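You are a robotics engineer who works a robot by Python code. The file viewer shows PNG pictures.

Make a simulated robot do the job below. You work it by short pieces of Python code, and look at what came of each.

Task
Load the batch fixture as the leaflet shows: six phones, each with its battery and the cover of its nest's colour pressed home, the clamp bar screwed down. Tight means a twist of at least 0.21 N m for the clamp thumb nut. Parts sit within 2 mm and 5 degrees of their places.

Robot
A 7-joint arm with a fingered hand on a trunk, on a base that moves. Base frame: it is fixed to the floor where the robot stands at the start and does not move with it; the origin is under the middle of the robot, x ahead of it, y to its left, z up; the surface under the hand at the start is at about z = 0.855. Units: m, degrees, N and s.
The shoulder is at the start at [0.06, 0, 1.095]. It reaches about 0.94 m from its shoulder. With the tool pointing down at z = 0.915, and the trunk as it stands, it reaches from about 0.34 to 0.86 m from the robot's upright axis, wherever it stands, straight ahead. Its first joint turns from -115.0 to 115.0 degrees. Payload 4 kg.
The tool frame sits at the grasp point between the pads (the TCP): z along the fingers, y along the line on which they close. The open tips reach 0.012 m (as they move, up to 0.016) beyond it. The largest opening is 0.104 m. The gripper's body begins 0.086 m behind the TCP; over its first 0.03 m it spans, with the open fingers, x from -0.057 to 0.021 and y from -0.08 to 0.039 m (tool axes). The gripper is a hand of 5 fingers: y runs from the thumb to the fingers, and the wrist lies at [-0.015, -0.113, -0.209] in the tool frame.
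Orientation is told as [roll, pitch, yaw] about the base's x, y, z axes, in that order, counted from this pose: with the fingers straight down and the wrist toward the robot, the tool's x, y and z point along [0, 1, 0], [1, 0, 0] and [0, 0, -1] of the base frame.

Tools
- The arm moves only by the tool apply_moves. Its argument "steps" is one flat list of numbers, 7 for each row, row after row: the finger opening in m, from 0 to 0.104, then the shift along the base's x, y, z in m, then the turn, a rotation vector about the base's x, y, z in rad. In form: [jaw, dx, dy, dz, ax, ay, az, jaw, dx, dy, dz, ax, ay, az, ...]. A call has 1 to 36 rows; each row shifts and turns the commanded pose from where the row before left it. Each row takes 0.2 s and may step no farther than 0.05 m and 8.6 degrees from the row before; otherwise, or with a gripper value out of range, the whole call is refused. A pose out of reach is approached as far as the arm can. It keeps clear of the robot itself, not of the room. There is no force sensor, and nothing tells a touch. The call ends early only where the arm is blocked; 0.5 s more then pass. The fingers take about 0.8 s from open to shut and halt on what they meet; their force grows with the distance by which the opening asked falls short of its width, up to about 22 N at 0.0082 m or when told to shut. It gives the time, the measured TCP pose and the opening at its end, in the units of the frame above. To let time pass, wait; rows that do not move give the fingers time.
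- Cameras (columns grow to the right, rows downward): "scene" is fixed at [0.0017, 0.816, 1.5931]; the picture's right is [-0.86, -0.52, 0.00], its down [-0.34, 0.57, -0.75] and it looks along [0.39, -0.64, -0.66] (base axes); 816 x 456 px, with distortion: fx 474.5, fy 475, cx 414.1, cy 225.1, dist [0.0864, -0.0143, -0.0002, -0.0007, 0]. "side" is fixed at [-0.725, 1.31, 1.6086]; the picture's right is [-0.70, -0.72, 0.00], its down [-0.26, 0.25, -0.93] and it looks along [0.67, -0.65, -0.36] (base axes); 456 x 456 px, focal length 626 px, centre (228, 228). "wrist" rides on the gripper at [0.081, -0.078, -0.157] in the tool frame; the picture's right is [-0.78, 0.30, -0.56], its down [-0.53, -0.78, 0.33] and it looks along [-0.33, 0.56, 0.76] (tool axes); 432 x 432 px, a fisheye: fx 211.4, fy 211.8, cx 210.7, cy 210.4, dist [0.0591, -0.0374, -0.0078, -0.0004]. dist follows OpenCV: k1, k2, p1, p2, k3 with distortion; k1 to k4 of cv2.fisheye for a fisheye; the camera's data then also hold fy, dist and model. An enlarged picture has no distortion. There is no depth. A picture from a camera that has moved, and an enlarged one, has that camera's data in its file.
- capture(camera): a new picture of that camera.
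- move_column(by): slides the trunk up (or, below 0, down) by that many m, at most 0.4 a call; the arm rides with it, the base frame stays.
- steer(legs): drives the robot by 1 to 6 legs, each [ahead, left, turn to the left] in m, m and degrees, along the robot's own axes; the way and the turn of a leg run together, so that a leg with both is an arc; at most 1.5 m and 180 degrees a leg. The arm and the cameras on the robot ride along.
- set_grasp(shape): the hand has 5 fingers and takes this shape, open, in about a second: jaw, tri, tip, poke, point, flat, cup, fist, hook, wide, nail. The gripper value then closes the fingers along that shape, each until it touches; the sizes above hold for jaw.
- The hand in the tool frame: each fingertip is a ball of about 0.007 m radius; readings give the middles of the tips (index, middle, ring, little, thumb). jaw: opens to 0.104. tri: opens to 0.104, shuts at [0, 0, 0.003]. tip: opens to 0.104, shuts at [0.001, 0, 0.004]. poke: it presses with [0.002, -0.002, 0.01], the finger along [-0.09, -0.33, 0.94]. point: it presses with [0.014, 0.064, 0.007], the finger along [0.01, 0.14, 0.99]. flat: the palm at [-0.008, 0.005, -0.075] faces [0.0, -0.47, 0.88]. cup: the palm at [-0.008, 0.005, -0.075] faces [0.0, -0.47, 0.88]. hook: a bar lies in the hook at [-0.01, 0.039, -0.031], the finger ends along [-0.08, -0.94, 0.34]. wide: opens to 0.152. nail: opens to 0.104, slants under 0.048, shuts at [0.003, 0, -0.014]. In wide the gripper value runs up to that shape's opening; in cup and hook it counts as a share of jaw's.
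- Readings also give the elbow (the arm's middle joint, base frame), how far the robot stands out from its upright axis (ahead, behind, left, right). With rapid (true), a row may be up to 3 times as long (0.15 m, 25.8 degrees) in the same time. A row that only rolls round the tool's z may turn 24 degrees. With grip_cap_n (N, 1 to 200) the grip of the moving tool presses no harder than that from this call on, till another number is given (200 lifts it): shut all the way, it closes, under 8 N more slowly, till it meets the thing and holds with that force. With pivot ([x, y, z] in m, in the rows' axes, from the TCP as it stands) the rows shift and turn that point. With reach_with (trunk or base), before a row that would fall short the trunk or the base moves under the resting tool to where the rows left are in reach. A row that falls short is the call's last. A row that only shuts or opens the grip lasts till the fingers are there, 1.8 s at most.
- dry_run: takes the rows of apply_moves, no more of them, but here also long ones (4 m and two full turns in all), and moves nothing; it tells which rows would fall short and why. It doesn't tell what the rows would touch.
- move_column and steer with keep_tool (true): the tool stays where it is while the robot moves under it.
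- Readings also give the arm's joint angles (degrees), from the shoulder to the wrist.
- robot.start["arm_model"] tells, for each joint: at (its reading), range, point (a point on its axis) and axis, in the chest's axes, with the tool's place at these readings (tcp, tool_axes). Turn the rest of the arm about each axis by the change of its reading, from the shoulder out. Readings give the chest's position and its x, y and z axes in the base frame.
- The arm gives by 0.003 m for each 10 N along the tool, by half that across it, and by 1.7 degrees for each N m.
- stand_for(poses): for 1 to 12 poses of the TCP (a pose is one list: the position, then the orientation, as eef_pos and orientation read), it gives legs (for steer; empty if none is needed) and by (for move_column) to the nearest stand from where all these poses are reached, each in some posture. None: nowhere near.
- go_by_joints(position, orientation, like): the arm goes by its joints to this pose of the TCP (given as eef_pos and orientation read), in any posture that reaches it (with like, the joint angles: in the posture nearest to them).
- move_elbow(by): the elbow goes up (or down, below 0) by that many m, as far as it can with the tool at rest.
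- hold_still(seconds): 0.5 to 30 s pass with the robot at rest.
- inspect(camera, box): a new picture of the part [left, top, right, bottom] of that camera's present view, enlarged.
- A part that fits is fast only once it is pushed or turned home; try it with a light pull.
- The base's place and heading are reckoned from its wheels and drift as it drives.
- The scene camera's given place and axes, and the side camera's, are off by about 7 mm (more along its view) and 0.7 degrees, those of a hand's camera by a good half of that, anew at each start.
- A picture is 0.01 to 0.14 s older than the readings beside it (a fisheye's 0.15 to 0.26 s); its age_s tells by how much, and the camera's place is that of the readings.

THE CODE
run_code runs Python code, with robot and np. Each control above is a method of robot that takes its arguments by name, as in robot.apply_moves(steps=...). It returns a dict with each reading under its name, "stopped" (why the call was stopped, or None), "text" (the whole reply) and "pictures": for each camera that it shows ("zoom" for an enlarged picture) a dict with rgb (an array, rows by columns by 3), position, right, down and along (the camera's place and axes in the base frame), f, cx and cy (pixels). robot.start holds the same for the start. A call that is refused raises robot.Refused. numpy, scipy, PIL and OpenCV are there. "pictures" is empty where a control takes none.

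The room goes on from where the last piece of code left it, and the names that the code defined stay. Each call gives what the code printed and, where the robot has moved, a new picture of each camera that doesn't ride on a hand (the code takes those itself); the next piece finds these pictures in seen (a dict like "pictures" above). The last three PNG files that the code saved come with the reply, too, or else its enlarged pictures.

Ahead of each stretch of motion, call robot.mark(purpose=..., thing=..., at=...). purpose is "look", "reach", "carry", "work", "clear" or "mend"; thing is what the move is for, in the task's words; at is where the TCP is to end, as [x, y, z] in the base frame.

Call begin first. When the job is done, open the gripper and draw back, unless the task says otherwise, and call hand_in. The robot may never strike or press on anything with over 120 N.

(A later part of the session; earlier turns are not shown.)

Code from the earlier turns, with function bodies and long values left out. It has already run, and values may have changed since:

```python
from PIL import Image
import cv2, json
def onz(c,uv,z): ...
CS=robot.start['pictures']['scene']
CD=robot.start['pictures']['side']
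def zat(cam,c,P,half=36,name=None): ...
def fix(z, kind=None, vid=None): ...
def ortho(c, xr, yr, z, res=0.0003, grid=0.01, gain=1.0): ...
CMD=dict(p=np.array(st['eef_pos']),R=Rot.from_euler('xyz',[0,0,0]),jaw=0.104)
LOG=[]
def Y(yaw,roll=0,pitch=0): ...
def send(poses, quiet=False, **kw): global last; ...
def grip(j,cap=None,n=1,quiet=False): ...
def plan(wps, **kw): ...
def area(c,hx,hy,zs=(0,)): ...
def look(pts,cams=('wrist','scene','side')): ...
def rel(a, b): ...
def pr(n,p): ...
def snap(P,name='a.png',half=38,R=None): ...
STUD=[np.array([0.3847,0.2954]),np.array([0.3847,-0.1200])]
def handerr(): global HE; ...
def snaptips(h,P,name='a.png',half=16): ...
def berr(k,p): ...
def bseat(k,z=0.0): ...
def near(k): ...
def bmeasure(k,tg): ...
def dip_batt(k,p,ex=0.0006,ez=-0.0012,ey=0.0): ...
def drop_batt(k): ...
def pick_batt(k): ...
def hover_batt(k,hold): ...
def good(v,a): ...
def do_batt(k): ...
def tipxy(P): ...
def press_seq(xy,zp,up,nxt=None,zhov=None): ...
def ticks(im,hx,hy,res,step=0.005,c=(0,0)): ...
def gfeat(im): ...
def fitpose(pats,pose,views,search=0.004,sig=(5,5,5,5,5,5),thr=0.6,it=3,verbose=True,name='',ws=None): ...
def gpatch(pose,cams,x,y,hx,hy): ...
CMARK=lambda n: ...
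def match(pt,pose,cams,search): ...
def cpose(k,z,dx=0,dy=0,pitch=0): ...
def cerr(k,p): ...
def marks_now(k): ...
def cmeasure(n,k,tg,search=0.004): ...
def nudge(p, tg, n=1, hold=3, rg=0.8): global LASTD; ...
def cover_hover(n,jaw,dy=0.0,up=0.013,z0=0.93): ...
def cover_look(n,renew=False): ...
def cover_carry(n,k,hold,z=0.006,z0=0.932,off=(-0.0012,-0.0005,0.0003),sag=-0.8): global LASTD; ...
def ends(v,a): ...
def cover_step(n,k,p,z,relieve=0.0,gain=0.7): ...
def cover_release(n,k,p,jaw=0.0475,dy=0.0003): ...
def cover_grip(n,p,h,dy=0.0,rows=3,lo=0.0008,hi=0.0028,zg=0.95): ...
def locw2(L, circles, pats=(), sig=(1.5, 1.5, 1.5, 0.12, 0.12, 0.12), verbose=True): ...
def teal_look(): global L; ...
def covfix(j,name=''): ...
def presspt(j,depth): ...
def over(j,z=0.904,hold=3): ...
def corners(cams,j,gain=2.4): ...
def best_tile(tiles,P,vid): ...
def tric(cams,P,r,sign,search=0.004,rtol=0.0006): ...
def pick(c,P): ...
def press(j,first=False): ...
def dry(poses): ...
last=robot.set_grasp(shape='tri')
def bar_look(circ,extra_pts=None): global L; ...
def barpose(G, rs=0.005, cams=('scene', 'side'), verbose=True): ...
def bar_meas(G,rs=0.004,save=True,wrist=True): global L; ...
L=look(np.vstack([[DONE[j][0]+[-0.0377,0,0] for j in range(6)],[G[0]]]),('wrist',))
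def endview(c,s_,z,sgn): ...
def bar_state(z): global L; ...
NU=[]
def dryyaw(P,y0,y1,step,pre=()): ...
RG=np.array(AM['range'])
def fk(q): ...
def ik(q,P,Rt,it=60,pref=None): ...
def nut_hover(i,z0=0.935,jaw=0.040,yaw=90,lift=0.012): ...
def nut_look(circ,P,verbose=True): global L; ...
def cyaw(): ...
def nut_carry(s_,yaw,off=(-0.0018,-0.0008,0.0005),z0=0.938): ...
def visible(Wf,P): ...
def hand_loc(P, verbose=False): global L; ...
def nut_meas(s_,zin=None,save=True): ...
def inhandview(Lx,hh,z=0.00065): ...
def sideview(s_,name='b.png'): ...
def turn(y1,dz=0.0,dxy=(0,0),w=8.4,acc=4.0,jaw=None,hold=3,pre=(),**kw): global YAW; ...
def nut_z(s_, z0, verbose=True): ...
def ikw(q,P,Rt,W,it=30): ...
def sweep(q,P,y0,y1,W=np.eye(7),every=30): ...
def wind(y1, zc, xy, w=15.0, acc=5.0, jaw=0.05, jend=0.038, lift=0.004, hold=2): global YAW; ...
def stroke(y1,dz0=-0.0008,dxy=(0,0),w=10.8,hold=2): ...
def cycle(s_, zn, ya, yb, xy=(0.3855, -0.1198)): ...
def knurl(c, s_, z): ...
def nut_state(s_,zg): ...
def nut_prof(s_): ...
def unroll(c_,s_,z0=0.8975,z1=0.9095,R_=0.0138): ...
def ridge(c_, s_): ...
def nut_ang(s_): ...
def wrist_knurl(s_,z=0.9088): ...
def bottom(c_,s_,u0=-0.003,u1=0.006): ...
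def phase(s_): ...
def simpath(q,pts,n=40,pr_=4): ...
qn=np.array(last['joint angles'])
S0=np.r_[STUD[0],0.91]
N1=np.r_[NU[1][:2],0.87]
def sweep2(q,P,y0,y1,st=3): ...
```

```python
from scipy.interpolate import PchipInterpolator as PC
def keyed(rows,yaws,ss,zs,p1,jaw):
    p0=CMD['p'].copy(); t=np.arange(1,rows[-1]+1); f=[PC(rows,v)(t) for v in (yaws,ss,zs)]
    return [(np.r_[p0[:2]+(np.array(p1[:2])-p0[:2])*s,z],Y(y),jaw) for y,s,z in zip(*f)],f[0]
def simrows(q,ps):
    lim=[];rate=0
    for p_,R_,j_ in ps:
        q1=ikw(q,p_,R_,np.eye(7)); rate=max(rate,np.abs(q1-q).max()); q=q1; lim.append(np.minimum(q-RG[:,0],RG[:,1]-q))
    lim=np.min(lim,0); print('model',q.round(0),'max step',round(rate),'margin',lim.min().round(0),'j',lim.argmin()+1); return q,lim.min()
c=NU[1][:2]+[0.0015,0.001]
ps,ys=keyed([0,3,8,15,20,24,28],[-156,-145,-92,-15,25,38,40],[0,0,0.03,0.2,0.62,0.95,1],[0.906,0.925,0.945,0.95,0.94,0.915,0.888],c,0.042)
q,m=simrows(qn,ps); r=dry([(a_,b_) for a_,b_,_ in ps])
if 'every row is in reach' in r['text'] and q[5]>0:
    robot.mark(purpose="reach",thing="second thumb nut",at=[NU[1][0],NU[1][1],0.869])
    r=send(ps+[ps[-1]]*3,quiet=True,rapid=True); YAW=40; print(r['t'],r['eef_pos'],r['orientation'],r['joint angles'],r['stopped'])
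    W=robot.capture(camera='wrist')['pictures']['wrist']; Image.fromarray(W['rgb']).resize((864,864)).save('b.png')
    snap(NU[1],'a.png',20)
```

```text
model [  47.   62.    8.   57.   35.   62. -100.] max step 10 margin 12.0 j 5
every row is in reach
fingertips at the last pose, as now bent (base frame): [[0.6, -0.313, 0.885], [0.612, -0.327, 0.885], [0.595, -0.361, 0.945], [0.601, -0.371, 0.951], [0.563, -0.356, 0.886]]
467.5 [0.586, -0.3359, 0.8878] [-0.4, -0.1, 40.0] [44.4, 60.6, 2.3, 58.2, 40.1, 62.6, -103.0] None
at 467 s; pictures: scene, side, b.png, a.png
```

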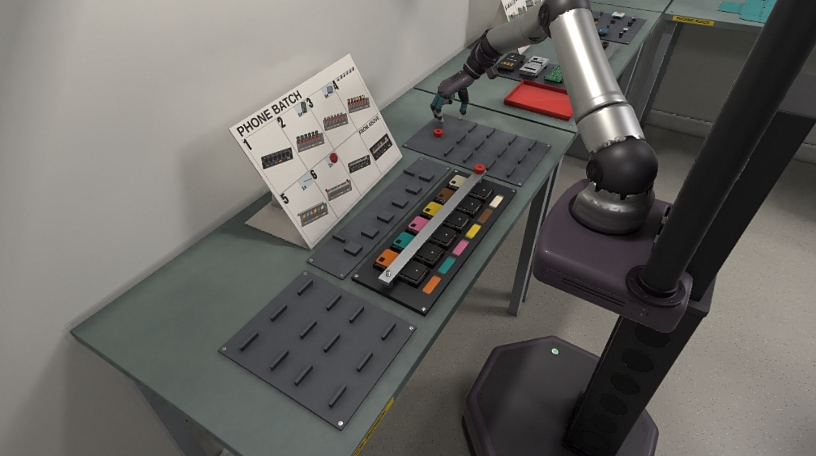

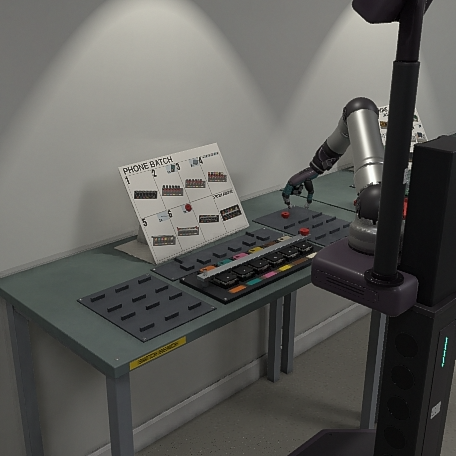

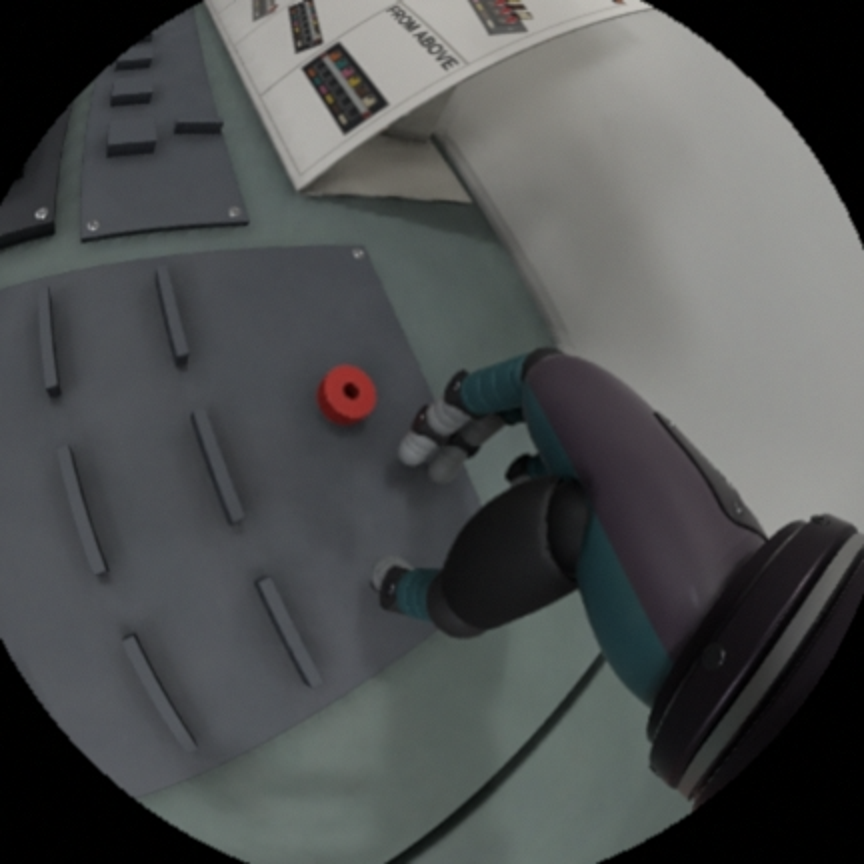

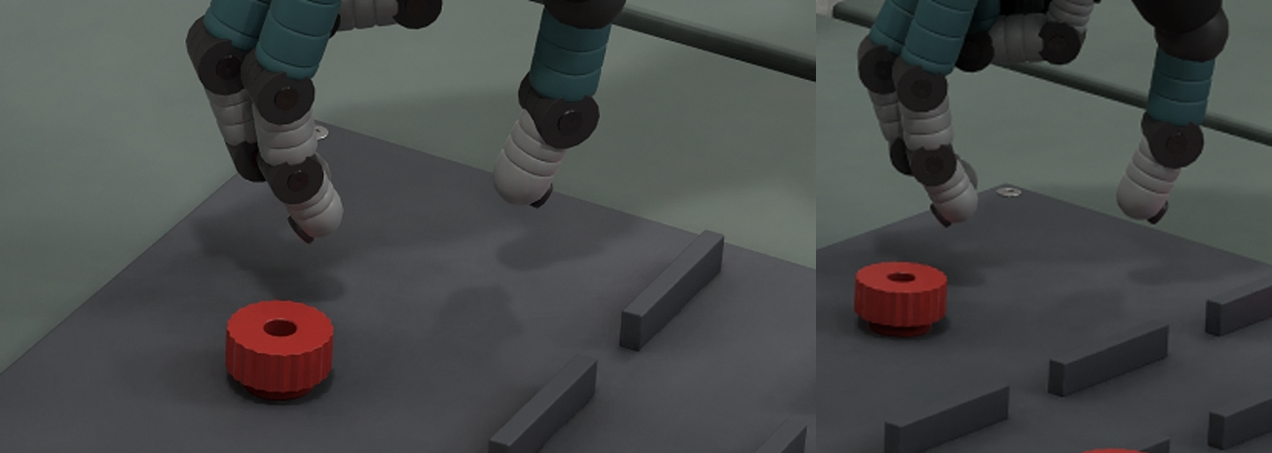

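```python
c1=fix(seen['scene'],'scene'); g=onz(c1,np.array([438.3,131.0]),0.8711); print(g)
cs=[fix(zat('scene',fix(CS),g,14),'scene'),fix(zat('side',fix(CD),g,14),'side')]
N2=tric(cs,g,0.0041,-1,search=0.008,rtol=0.0003); print('moved by',((N2-NU[1])*1e3).round(1),' from first nut place',((N2-NU[0])*1e3).round(1))
a_=CS['rgb'].astype(float); b_=seen['scene']['rgb'].astype(float)
Image.fromarray(np.vstack([CS['rgb'],seen['scene']['rgb']])).save('a.png')
Image.fromarray(np.hstack([cs[0]['rgb'],cs[1]['rgb'][:453]])).save('b.png')
print(r['text'])
print([(round(x[1]['t'],1)) for x in LOG[-8:]])
```

```text
[ 0.59143938 -0.27656151  0.8711    ]
    [ 590.36 -273.6   871.1 ] 4.22 0.73
    [ 589.65 -273.02  871.1 ] 4.19 0.52
=> [ 590.93 -274.6   870.39] [np.float64(0.1), np.float64(0.1)]
moved by [ 6.6 64.6 -0.7]  from first nut place [-13.9   4.6  -0.7]
t: 467.5
eef_pos: [0.586, -0.3359, 0.8878]
orientation: [-0.4, -0.1, 40.0]
gripper_width: 0.0432
shape: tri
fingertips: [[0.0089, 0.0281, 0.004], [-0.0094, 0.0278, 0.0037], [-0.0253, -0.0076, -0.0558], [-0.0357, -0.0086, -0.0621], [0.0001, -0.0286, 0.0034]]
joint angles: [44.4, 60.6, 2.3, 58.2, 40.1, 62.6, -103.0]
elbow: [0.2793, -0.2127, 1.2652]
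joints allow a turn about the tool's z of: [200.0, -50.0]
trunk travel left (down, up): [-0.675, 0.315]
robot x, y, heading: [-0.0018, -0.0027, -0.0]
stands out: [0.646, 0.276, 0.276, 0.481]
chest position: [0.0013, 0.0001, 1.095]
chest axes: [[1.0, 0.0, -0.0017], [0.0, 1.0, 0.0008], [0.0017, -0.0008, 1.0]]
[452.1, 453.8, 455.4, 456.4, 457.7, 458.8, 460.4, 467.5]
at 467 s; pictures: a.png, b.png
```

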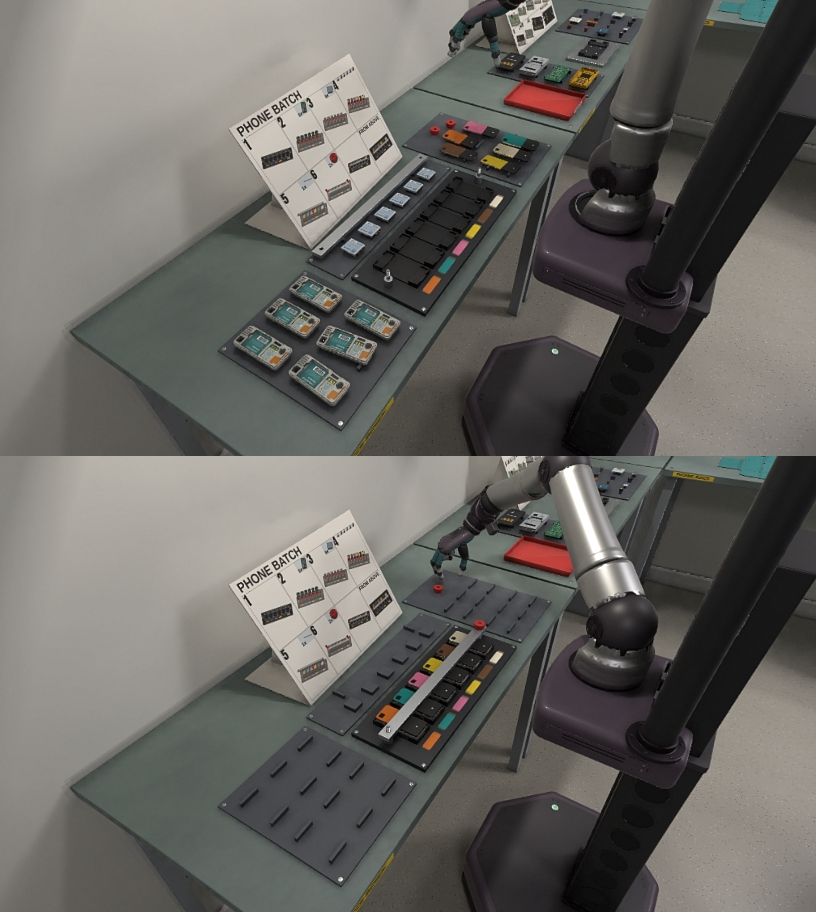

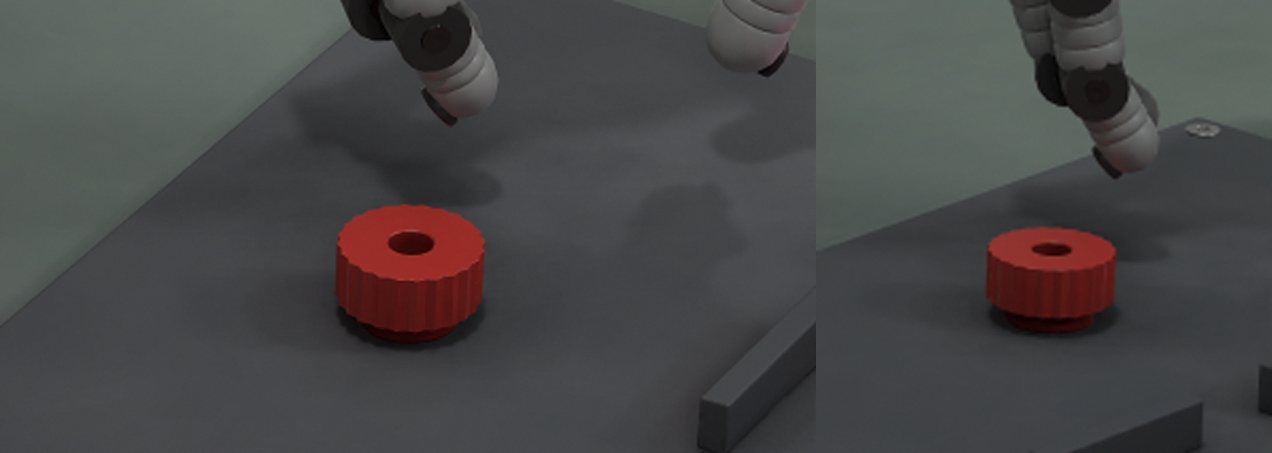

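```python
NU[1]=np.array([0.5906,-0.2738,0.8711])
robot.mark(purpose="reach",thing="second thumb nut",at=[NU[1][0],NU[1][1],0.869])
c=np.r_[NU[1][:2]+[0.0005,-0.0008],0.887]; p0=CMD['p'].copy()
ps=plan([(np.r_[p0[:2]*0.8+c[:2]*0.2,0.897],None,None,0.02),(np.r_[p0[:2]*0.1+c[:2]*0.9,0.897],None,None,0.025),(c,None,None,0.012)],blend=0.012)
r=send(ps+[ps[-1]]*3,quiet=True); print(r['eef_pos'],r['joint angles'])
SC3=[((0.6466,-0.1801,0.8556),0.0039,1),((0.4567,-0.134,0.8626),0.0039,1),((0.4876,-0.1439,0.8556),0.0039,1)]
def nut2_look():
    global L
    L=look(area(NU[1],0.016,0.016),('wrist',)); Wf=fix(L['W'],'wrist')
    circ=[x for x in SC3+[((0.6467,-0.3939,0.8556),0.0039,1)] if visible(Wf,x[0])]
    locw2(L,circ,(),sig=(2,2,2,0.2,0.2,0.2)); h=handerr(); pr('hand',h)
    cs=[fix(zat('scene',fix(CS),NU[1],14),'scene'),fix(zat('side',fix(CD),NU[1],14),'side'),L['wloc'][0]]
    A=tric(cs,NU[1],0.0042,-1,search=0.004,rtol=0.0002); print('nut - hand',((A-h[0])*1e3).round(2)); return h,A
h,A=nut2_look(); snaptips(h,NU[1],'a.png',14)
```

```text
[0.5901, -0.2731, 0.8877] [40.2, 54.8, 3.1, 70.0, 42.6, 55.1, -103.9]
   disc [ 646.6 -180.1  855.6] [ 1.76 -0.22  0.  ] 3.94 0.695
   disc [ 487.6 -143.9  855.6] [ 2.32 -0.87  0.  ] 3.75 0.849
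   disc [ 646.7 -393.9  855.6] [1.81 0.43 0.  ] 3.95 0.659
  wrist cam off [-2.04  0.13  0.96] [ 0.01  0.1  -0.03] [0.4 0.4 0.1]
   hand-cmd [-2.38  1.6   1.36] [-0.28 -0.39  0.02]
hand [ 588.72 -273.    888.36] [-0.46 -0.11 40.02]
    [ 590.36 -273.59  871.1 ] 4.22 0.7
    [ 589.67 -273.02  871.1 ] 4.15 0.56
    [ 590.33 -273.83  871.1 ] 4.3 0.79
=> [ 590.5  -273.91  870.78] [np.float64(0.5), np.float64(0.5), np.float64(0.4)]
nut - hand [  1.78  -0.91 -17.59]
at 469 s; pictures: scene, side, a.png
```

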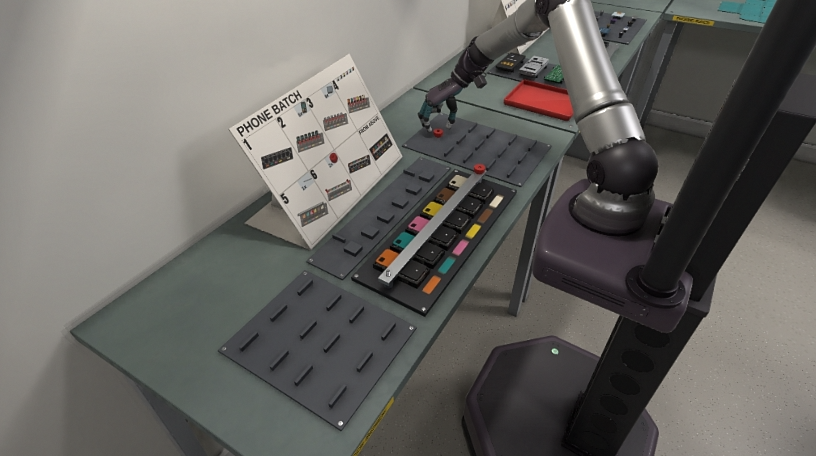

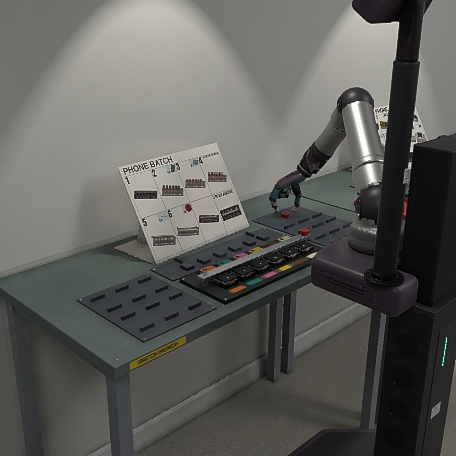

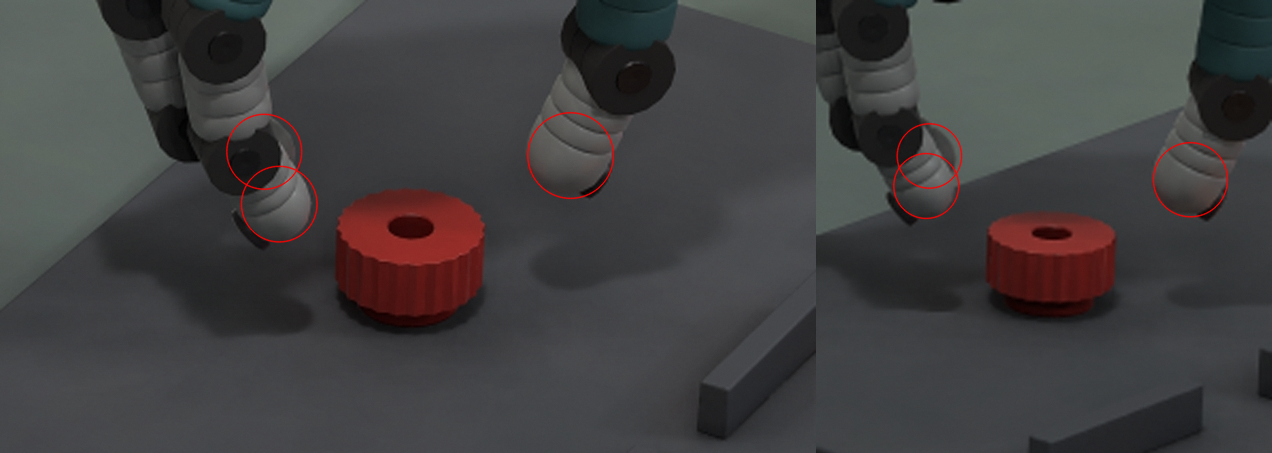

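```python
c0=CMD['p'].copy(); d=np.array([0.0011,-0.0005,-0.0190])
send([(c0+d*s,CMD['R'],CMD['jaw']) for s in ([.5,.5,0.25],[1,1,0.6],[1,1,0.88],[1,1,1],[1,1,1],[1,1,1],[1,1,1])],quiet=True)
h,A=nut2_look(); e=(np.r_[A[:2],0.871]-h[0])*1e3
if np.abs(e[:2]).max()<2.0 and 0.3<e[2]<3.0:
    grip(0.0,cap=12,quiet=True); print(last['gripper_width'],last['fingertips'])
    h,A=nut2_look(); NREF=dict(L=L,h=h,A=A); NH=rel(h,(np.r_[A[:2],0.871],Y(0))); pr('nut in hand',NH)
snaptips(h,NU[1],'a.png',14)
```

```text
disc [ 646.6 -180.1  855.6] [-0.31 -0.56  0.  ] 3.92 0.699
   disc [ 487.6 -143.9  855.6] [ 0.93 -0.75  0.  ] 3.75 0.815
   disc [ 646.7 -393.9  855.6] [-0.72  1.12  0.  ] 3.94 0.671
  wrist cam off [-0.77 -0.04  1.29] [-0.03  0.01  0.05] [0.1 0.2 0.2]
   hand-cmd [-1.25  0.86  1.  ] [-0.26 -0.3   0.06]
hand [ 590.95 -274.24  869.  ] [-0.39 -0.06 40.06]
    [ 590.36 -273.6   871.1 ] 4.23 0.69
    [ 589.85 -273.29  871.1 ] 4.19 0.55
    [ 590.39 -273.87  871.1 ] 4.3 0.77
=> [ 590.51 -273.94  870.84] [np.float64(0.2), np.float64(0.4), np.float64(0.4)]
nut - hand [-0.45  0.31  1.84]
0.0217 [[0.0087, 0.0161, 0.0036], [-0.0089, 0.0147, 0.0026], [-0.0241, -0.0072, -0.0614], [-0.0366, -0.0082, -0.0669], [0.0001, -0.0202, 0.0034]]
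   disc [ 646.6 -180.1  855.6] [-0.09 -0.29  0.  ] 3.92 0.704
   disc [ 487.6 -143.9  855.6] [ 1.13 -0.52  0.  ] 3.75 0.799
   disc [ 646.7 -393.9  855.6] [-0.48  1.36  0.  ] 3.94 0.679
  wrist cam off [-0.96 -0.27  1.29] [-0.03  0.01  0.04] [0.1 0.2 0.2]
   hand-cmd [-1.66  0.52  1.09] [-0.25 -0.29  0.05]
hand [ 590.54 -274.58  869.09] [-0.38 -0.06 40.05]
    [ 589.76 -274.3   871.1 ] 4.28 0.7
    [ 589.43 -273.97  871.1 ] 4.2 0.56
    [ 589.8  -274.23  871.1 ] 4.34 0.76
=> [ 589.76 -274.27  871.04] [np.float64(0.3), np.float64(0.4), np.float64(0.5)]
nut - hand [-0.78  0.31  1.95]
nut in hand [-0.4   0.73  1.91] [  0.25   0.29 -40.05]
at 472 s; pictures: scene, side, a.png
```

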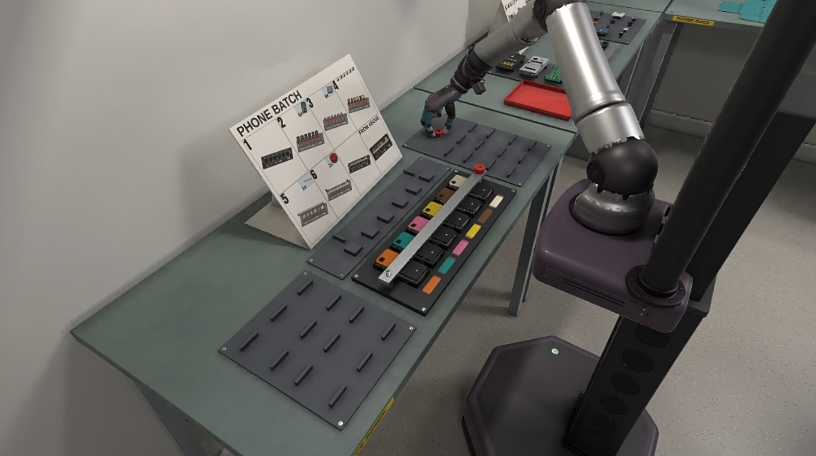

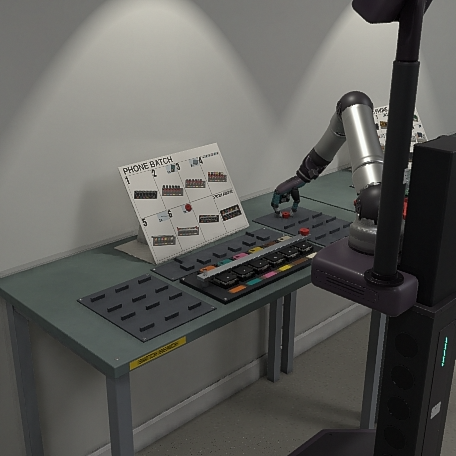

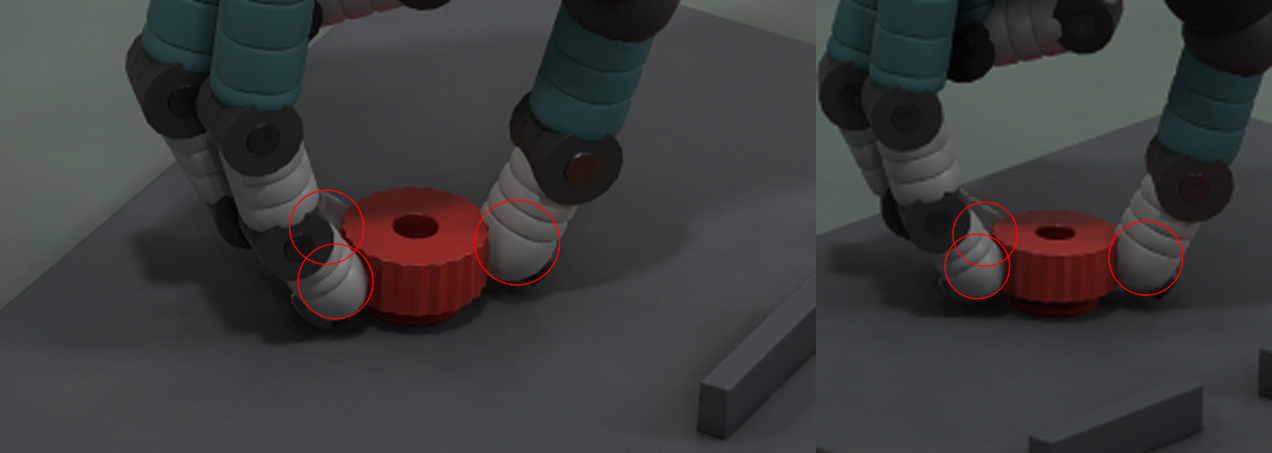

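```python
YS=220
c=np.r_[STUD[0],0.9272]-Y(YS).apply(NH[0])-np.array([-0.0005,0.0,0.0005])
ps,ys=keyed([0,3,6,12,20,26,29,32],[40,44,60,104,166,208,218,YS],[0,0,0.04,0.3,0.75,0.97,1,1],[CMD['p'][2],0.888,0.922,0.948,0.95,0.946,0.937,c[2]],c,0.0)
print(np.diff(np.r_[40,ys]).max())
q,m=simrows(np.array(last['joint angles']),ps); r=dry([(a_,b_) for a_,b_,_ in ps])
sweep(q,S0,YS,-95,every=45)
if 'every row is in reach' in r['text'] and m>2:
    robot.mark(purpose="carry",thing="second thumb nut onto the left stud",at=[STUD[0][0],STUD[0][1],0.912])
    r=send(ps+[ps[-1]]*3,quiet=True); YAW=YS; print(r['t'],r['eef_pos'],r['orientation'],r['joint angles'],r['stopped'])
    h,A,e=nut_meas(STUD[0]); sideview(STUD[0]); nut_z(STUD[0],A[2])
    Image.fromarray(np.hstack([inhandview(NREF['L'],NREF['h'],0.0019),inhandview(L,h,0.0019)])).save('a.png')
```

```text
7.910761750928472
model [ -24.   53.   33.   75.  -17.   95. -162.] max step 4 margin 10.0 j 7
every row is in reach
fingertips at the last pose, as now bent (base frame): [[0.377, 0.279, 0.921], [0.366, 0.294, 0.923], [0.373, 0.32, 0.987], [0.366, 0.329, 0.993], [0.398, 0.309, 0.922]]
220.0 [ -24.   54.   33.   76.  -18.   94. -162.] rate 0.5 elbow [0.32 0.12 1.3 ] 
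175.0 [ -15.   51.   30.   81.    3.   80. -135.] rate 0.5 elbow [0.32 0.07 1.32] 
130.0 [  -7.   42.   28.   97.   23.   54. -115.] rate 0.6 elbow [0.29 0.03 1.36] 
85.0 [ -4.  32.  30. 115.  46.  22. -99.] rate 0.8 elbow [0.25 0.01 1.39] 
40.0 [ -3.  31.  43. 125.  69. -19. -79.] rate 0.8 elbow [0.24 0.01 1.4 ] 
-5.0 [-18.  35.  43. 118.  94. -53. -55.] rate 0.7 elbow [0.25 0.06 1.38] 
-50.0 [-27.  43.  40. 101. 118. -78. -33.] rate 0.5 elbow [0.27 0.11 1.35] 
-95.0 [-29.  51.  36.  84. 140. -92.  -9.] rate 0.6 elbow [0.3  0.13 1.32] 
480.3 [0.3842, 0.2957, 0.9257] [-0.2, 0.0, -140.1] [-23.1, 52.4, 34.0, 76.0, -17.5, 95.2, -161.2] None
  wrist cam off [-1.03 -0.43 -0.21] [-0.1  -0.09 -0.04] [1.2 1.2 0.9 1.6 3.1 0.4]
   hand-cmd [-0.01  1.03  1.1 ] [ 0.3   0.18 -0.17]
hand [384.42 296.74 925.89] [  -0.34    0.06 -140.17]
   hole 4.39 0.35 in hand [-0.19 -0.08  1.91]
nut vs seat [-0.18  1.51 19.5 ] bottom over stud top 4.6
nut over seat (z, lateral, score): side (np.float64(20.3), 0.19, np.float64(0.61)) scene (np.float64(19.49), 0.34, np.float64(0.3))
at 480 s; pictures: scene, side, b.png, a.png
```

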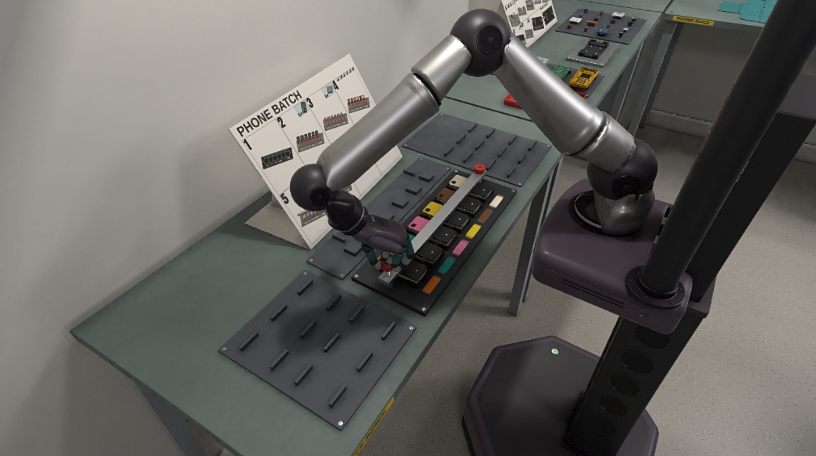

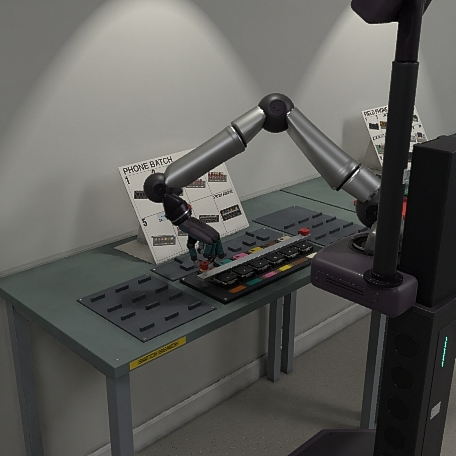

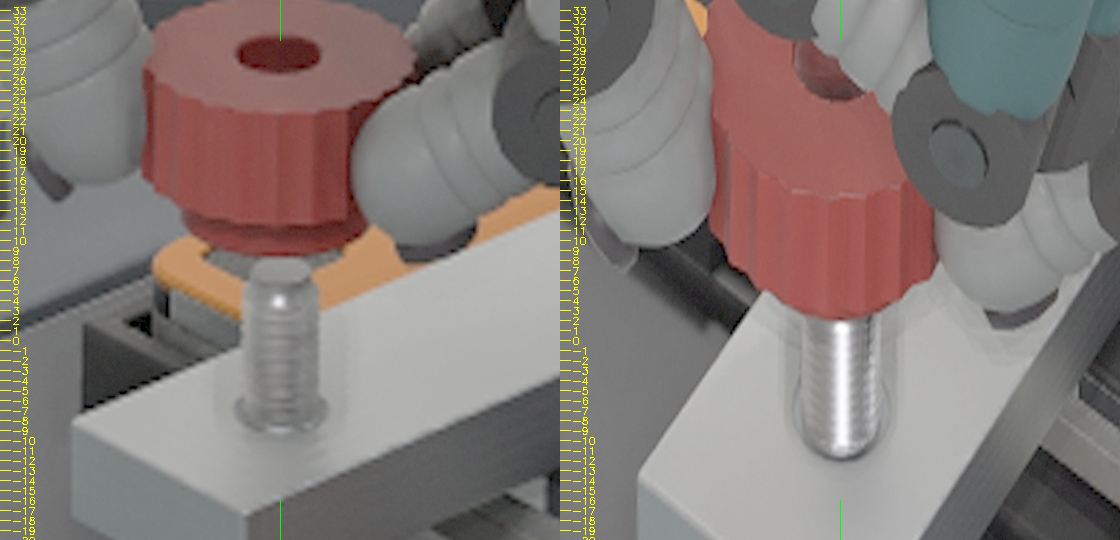

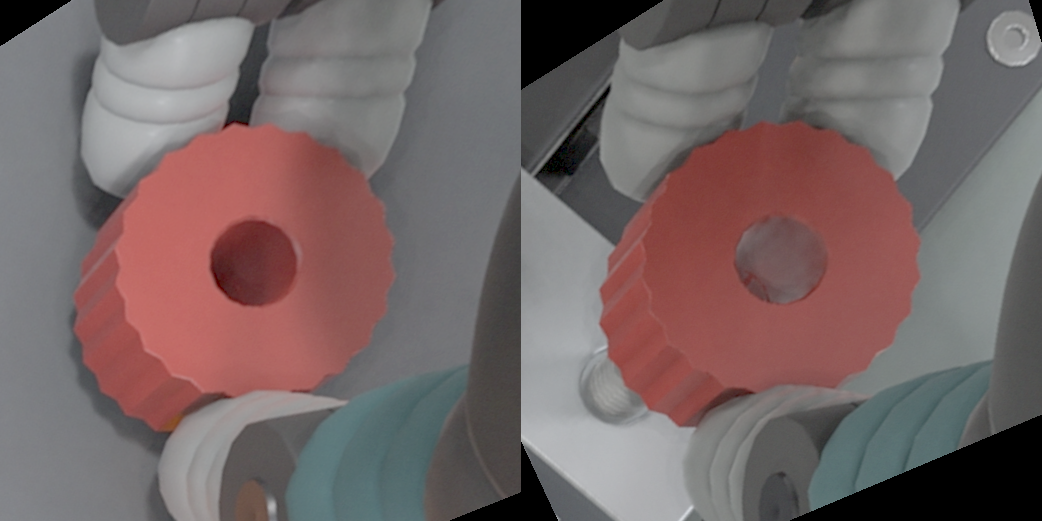

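```python
h=hand_loc(CMD['p'],verbose=True)
cw=L['wloc'][0]; cs=nut_z.c
Image.fromarray(np.vstack([np.hstack([np.ascontiguousarray(ortho(c_,(STUD[0][0]-0.022,STUD[0][0]+0.022),(STUD[0][1]-0.022,STUD[0][1]+0.022),z_,0.0001,0,1.8)[:438,:438]) for c_ in (cs[0],cs[1],cw)]) for z_ in (0.9283,0.8925)])).save('a.png')
im=np.array(Image.open('a.png'))
for i in range(3):
    cv2.circle(im,(220+438*i,220),139,(0,255,0),1); cv2.circle(im,(220+438*i,220),42,(0,255,0),1)
    cv2.rectangle(im,(220+438*i-167,438+220-130+5),(438*(i+1),438+220+130+5),(0,255,0),1)
Image.fromarray(im).save('a.png')
```

```text
disc [456.8 309.3 862.6] [0.67 0.47 0.  ] 3.78 0.946
   disc [487.8 319.3 855.6] [0.68 0.51 0.  ] 3.77 0.833
   patch [347.  246.7 882.6] [0.41 0.67 0.  ] 0.97
   patch [346.8 183.5 882.5] [0.44 0.59 0.  ] 0.96
   patch [346.9 119.1 882.7] [1.09 0.54 0.  ] 0.96
   patch [346.9  55.8 882.6] [0.83 0.63 0.  ] 0.99
  wrist cam off [-1.03 -0.43 -0.21] [-0.1  -0.09 -0.05] [1.2 1.2 0.9 1.5 3.1 0.4]
   hand-cmd [-0.01  1.03  1.1 ] [ 0.3   0.18 -0.17]
hand [384.42 296.74 925.89] [  -0.34    0.06 -140.17]
at 480 s; pictures: a.png
```

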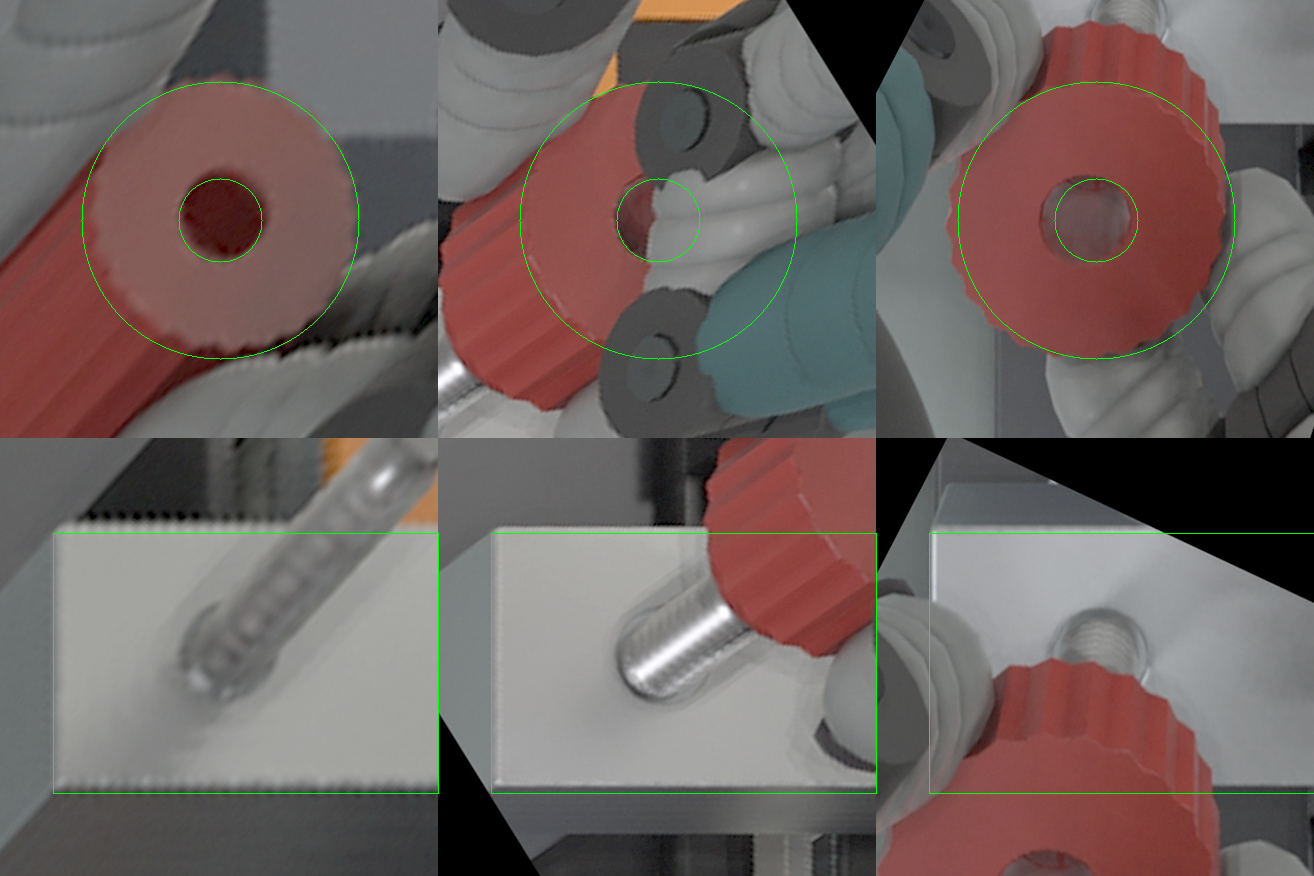

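```python
c0=CMD['p'].copy(); d=np.array([0,-0.0003,0])
send([(c0+d+[0,0,-z],CMD['R'],0.0) for z in (0.002,0.0045,0.0065,0.008,0.009,0.009,0.009,0.009)],quiet=True)
print(CMD['p'],last['eef_pos']); h,A,e=nut_meas(STUD[0]); sideview(STUD[0]); nut_z(STUD[0],0.9196)
```

```text
[0.38442626 0.29540256 0.9157875 ] [0.3821, 0.296, 0.9162]
  wrist cam off [ 0.2  -1.96  0.78] [-0.09 -0.17 -0.11] [1.3 1.4 0.9 1.7 3.4 0.4]
   hand-cmd [-0.78  0.14  0.78] [ 0.25  0.07 -0.16]
hand [383.64 295.55 916.57] [  -0.24    0.11 -140.16]
   hole 4.29 0.25 in hand [ 0.15 -0.19  1.91]
nut vs seat [-1.3   0.19 10.18] bottom over stud top -4.72
nut over seat (z, lateral, score): side (np.float64(10.78), -0.9, np.float64(0.48)) scene (np.float64(9.65), -0.94, np.float64(0.24))
at 482 s; pictures: scene, side, b.png
```

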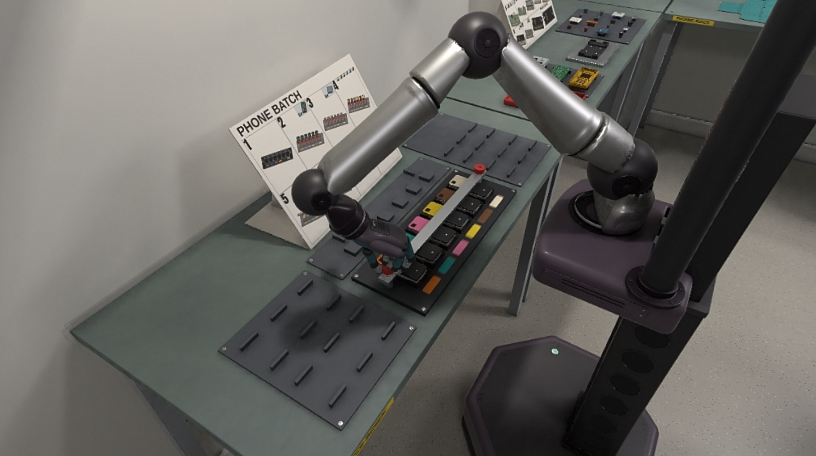

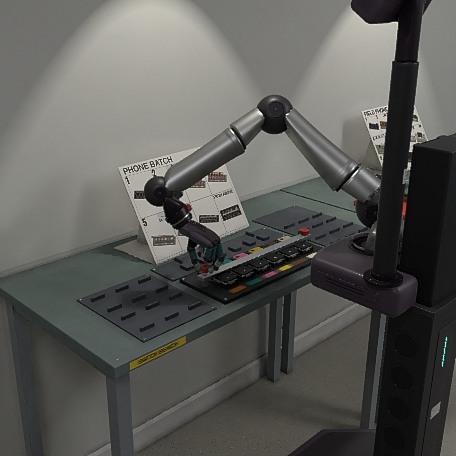

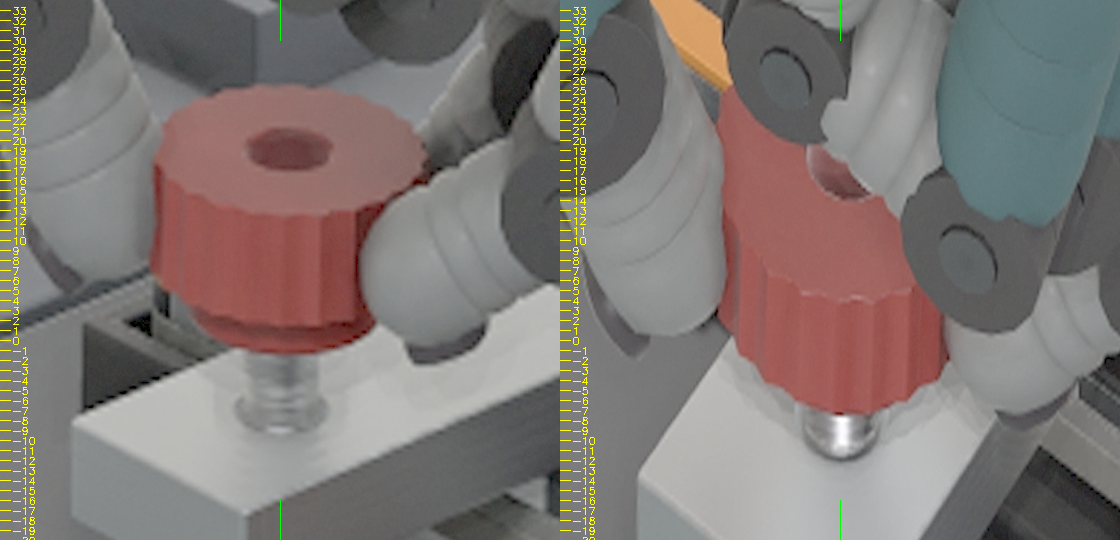

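```python
c0=CMD['p'].copy(); d=np.array([0.0007,0.0001,0])
send([(c0+d+[0,0,-z],CMD['R'],0.0) for z in (0.001,0.003,0.005,0.0068,0.0068,0.0068,0.0068)],quiet=True)
print(CMD['p'],last['eef_pos']); h,A,e=nut_meas(STUD[0]); sideview(STUD[0]); nut_z(STUD[0],0.9137)
```

```text
[0.38512626 0.29550256 0.9089875 ] [0.3836, 0.2963, 0.9115]
  wrist cam off [ 0.34 -0.9   0.8 ] [-0.1  -0.2  -0.05] [1.4 1.3 1.3 1.2 2.8 0.4]
   hand-cmd [-0.22  0.02  1.85] [ 0.19  0.21 -0.15]
hand [384.9  295.52 910.84] [  -0.28   -0.04 -140.15]
   hole 3.71 0.39 in hand [0.04 0.38 1.91]
nut vs seat [ 0.42 -0.2   4.45] bottom over stud top -10.45
nut over seat (z, lateral, score): side (np.float64(5.55), -0.0, np.float64(0.5)) scene (np.float64(6.4), 1.62, np.float64(0.18))
at 484 s; pictures: scene, side, b.png
```

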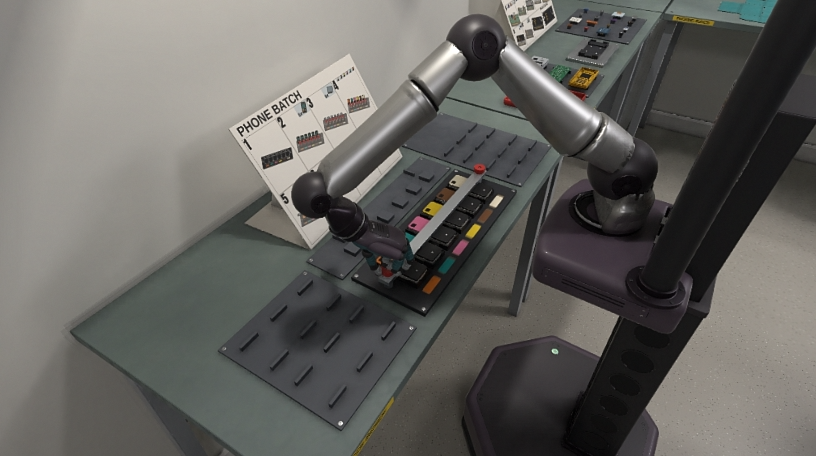

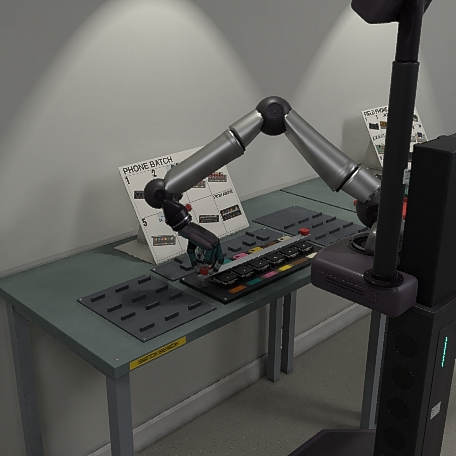

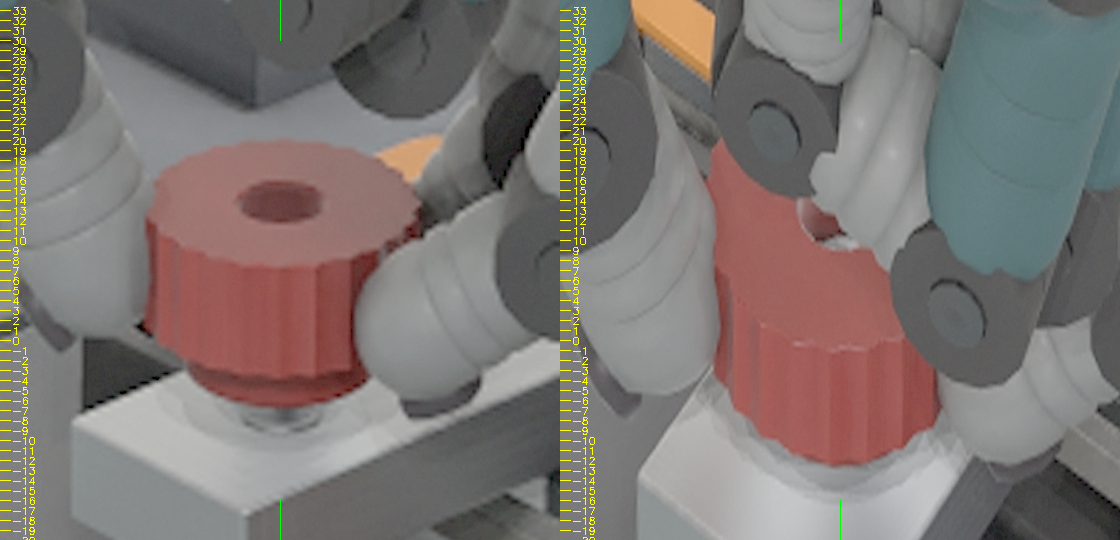

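```python
def turn(y1,dz=0.0,w=8.4,acc=4.0,hold=3,pre=(),**kw):
    # the descent goes in one row at mid-stroke (very small shifts per row get lost)
    global YAW
    D_=abs(y1-YAW); n=2
    while True:
        sp=np.minimum(np.minimum(np.arange(1,n+1),np.arange(n,0,-1))*acc,w)
        if sp.sum()>=D_: break
        n+=1
    s=np.cumsum(sp)/sp.sum(); ps=list(pre); c0=ps[-1][0] if ps else CMD['p'].copy()
    ps+=[(c0+[0,0,dz*(f>0.5)],Y(YAW+(y1-YAW)*f),CMD['jaw']) for f in s]
    if w>8.5: kw['rapid']=True
    r=send(ps+[ps[-1]]*hold,quiet=True,**kw); YAW=y1
    print('t',r['t'],'cmd',CMD['p'].round(4),'pos',r['eef_pos'],r['orientation'],'q',r['joint angles'],r['stopped']); print('   tips',r['fingertips'][:2],r['fingertips'][4],r['gripper_width']); return r
robot.mark(purpose="work",thing="screw the left thumb nut down",at=[STUD[0][0],STUD[0][1],0.906])
r=dry([(CMD['p'],Y(y)) for y in np.linspace(210,-95,33)])
if 'every row is in reach' in r['text']:
    turn(-95,dz=-0.001,w=10.8,hold=2,pre=[(CMD['p']+[0,-0.0003,0.0005],CMD['R'],0.0)],grip_cap_n=200)
    h=hand_loc(CMD['p']); sideview(STUD[0]); nut_z(STUD[0],0.9127)
```

```text
every row is in reach
fingertips at the last pose, as now bent (base frame): [[0.39, 0.279, 0.906], [0.373, 0.282, 0.906], [0.36, 0.302, 0.976], [0.348, 0.304, 0.981], [0.385, 0.315, 0.908]]
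t 490.4 cmd [0.3851 0.2952 0.9085] pos [0.3843, 0.296, 0.9097] [-0.4, -0.2, -94.9] q [-28.5, 50.9, 36.4, 84.4, 139.8, -92.6, -9.4] None
   tips [[0.0086, 0.0145, 0.0035], [-0.0072, 0.0142, 0.0027]] [0.0001, -0.0172, 0.0019] 0.019
  wrist cam off [ 0.88  0.42 -0.36] [-0.05 -0.04  0.39] [0.2 0.3 0.3 0.1]
   hand-cmd [-0.41  0.78  1.49] [-0.11  0.74  0.59]
hand [384.72 295.98 909.97] [ -0.73  -0.17 -94.41]
nut over seat (z, lateral, score): side (np.float64(4.42), 0.09, np.float64(0.47)) scene (np.float64(4.39), 0.23, np.float64(0.43))
at 490 s; pictures: scene, side, b.png
```

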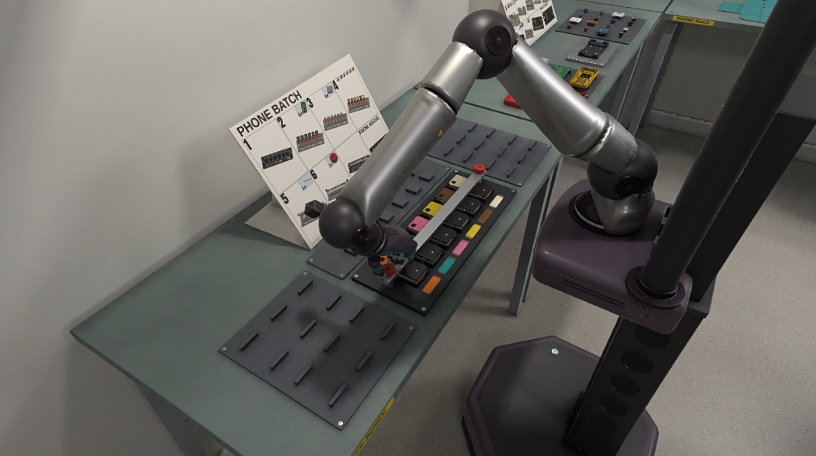

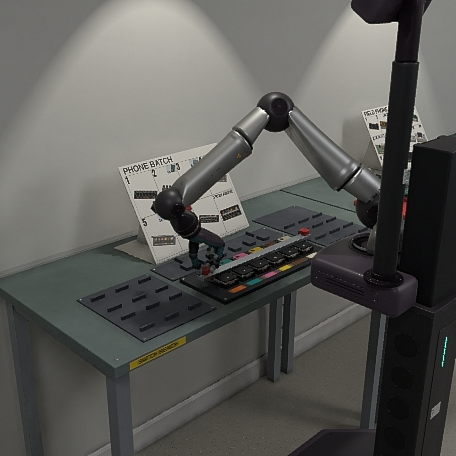

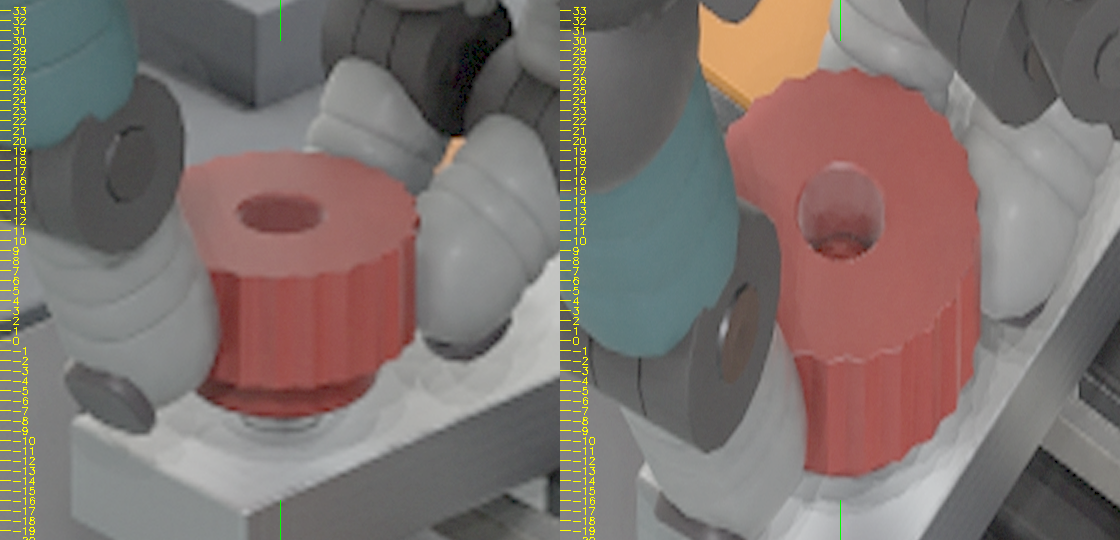

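```python
XL=(0.3851,0.2950)
o=cycle(STUD[0],0.9083+0.0044-0.0019,220,-95,xy=XL)
```

```text
every row is in reach
fingertips at the last pose, as now bent (base frame): [[0.378, 0.279, 0.909], [0.367, 0.292, 0.91], [0.37, 0.318, 0.978], [0.364, 0.327, 0.983], [0.398, 0.307, 0.911]]
t 498.0 cmd [0.3851 0.295  0.909 ] pos [0.3838, 0.2946, 0.9095] [-0.3, -0.2, -140.0] q [-26.0, 52.7, 28.6, 76.4, -15.0, 92.9, -163.8] None
every row is in reach
fingertips at the last pose, as now bent (base frame): [[0.39, 0.269, 0.906], [0.373, 0.27, 0.906], [0.36, 0.305, 0.965], [0.349, 0.307, 0.972], [0.386, 0.322, 0.907]]
t 507.1 cmd [0.3851 0.295  0.9079] pos [0.3835, 0.2942, 0.9093] [-0.4, -0.3, -95.1] q [-25.9, 52.5, 41.0, 84.4, 137.2, -94.5, -7.1] None
   tips [[0.0089, 0.0131, 0.0037], [-0.0098, 0.0137, 0.0047]] [0.0014, -0.019, 0.0033] 0.0153
nut over seat (z, lateral, score): side (np.float64(3.31), 0.02, np.float64(0.45)) scene (np.float64(3.29), 0.19, np.float64(0.41))
at 507 s; pictures: scene, side, b.png
```

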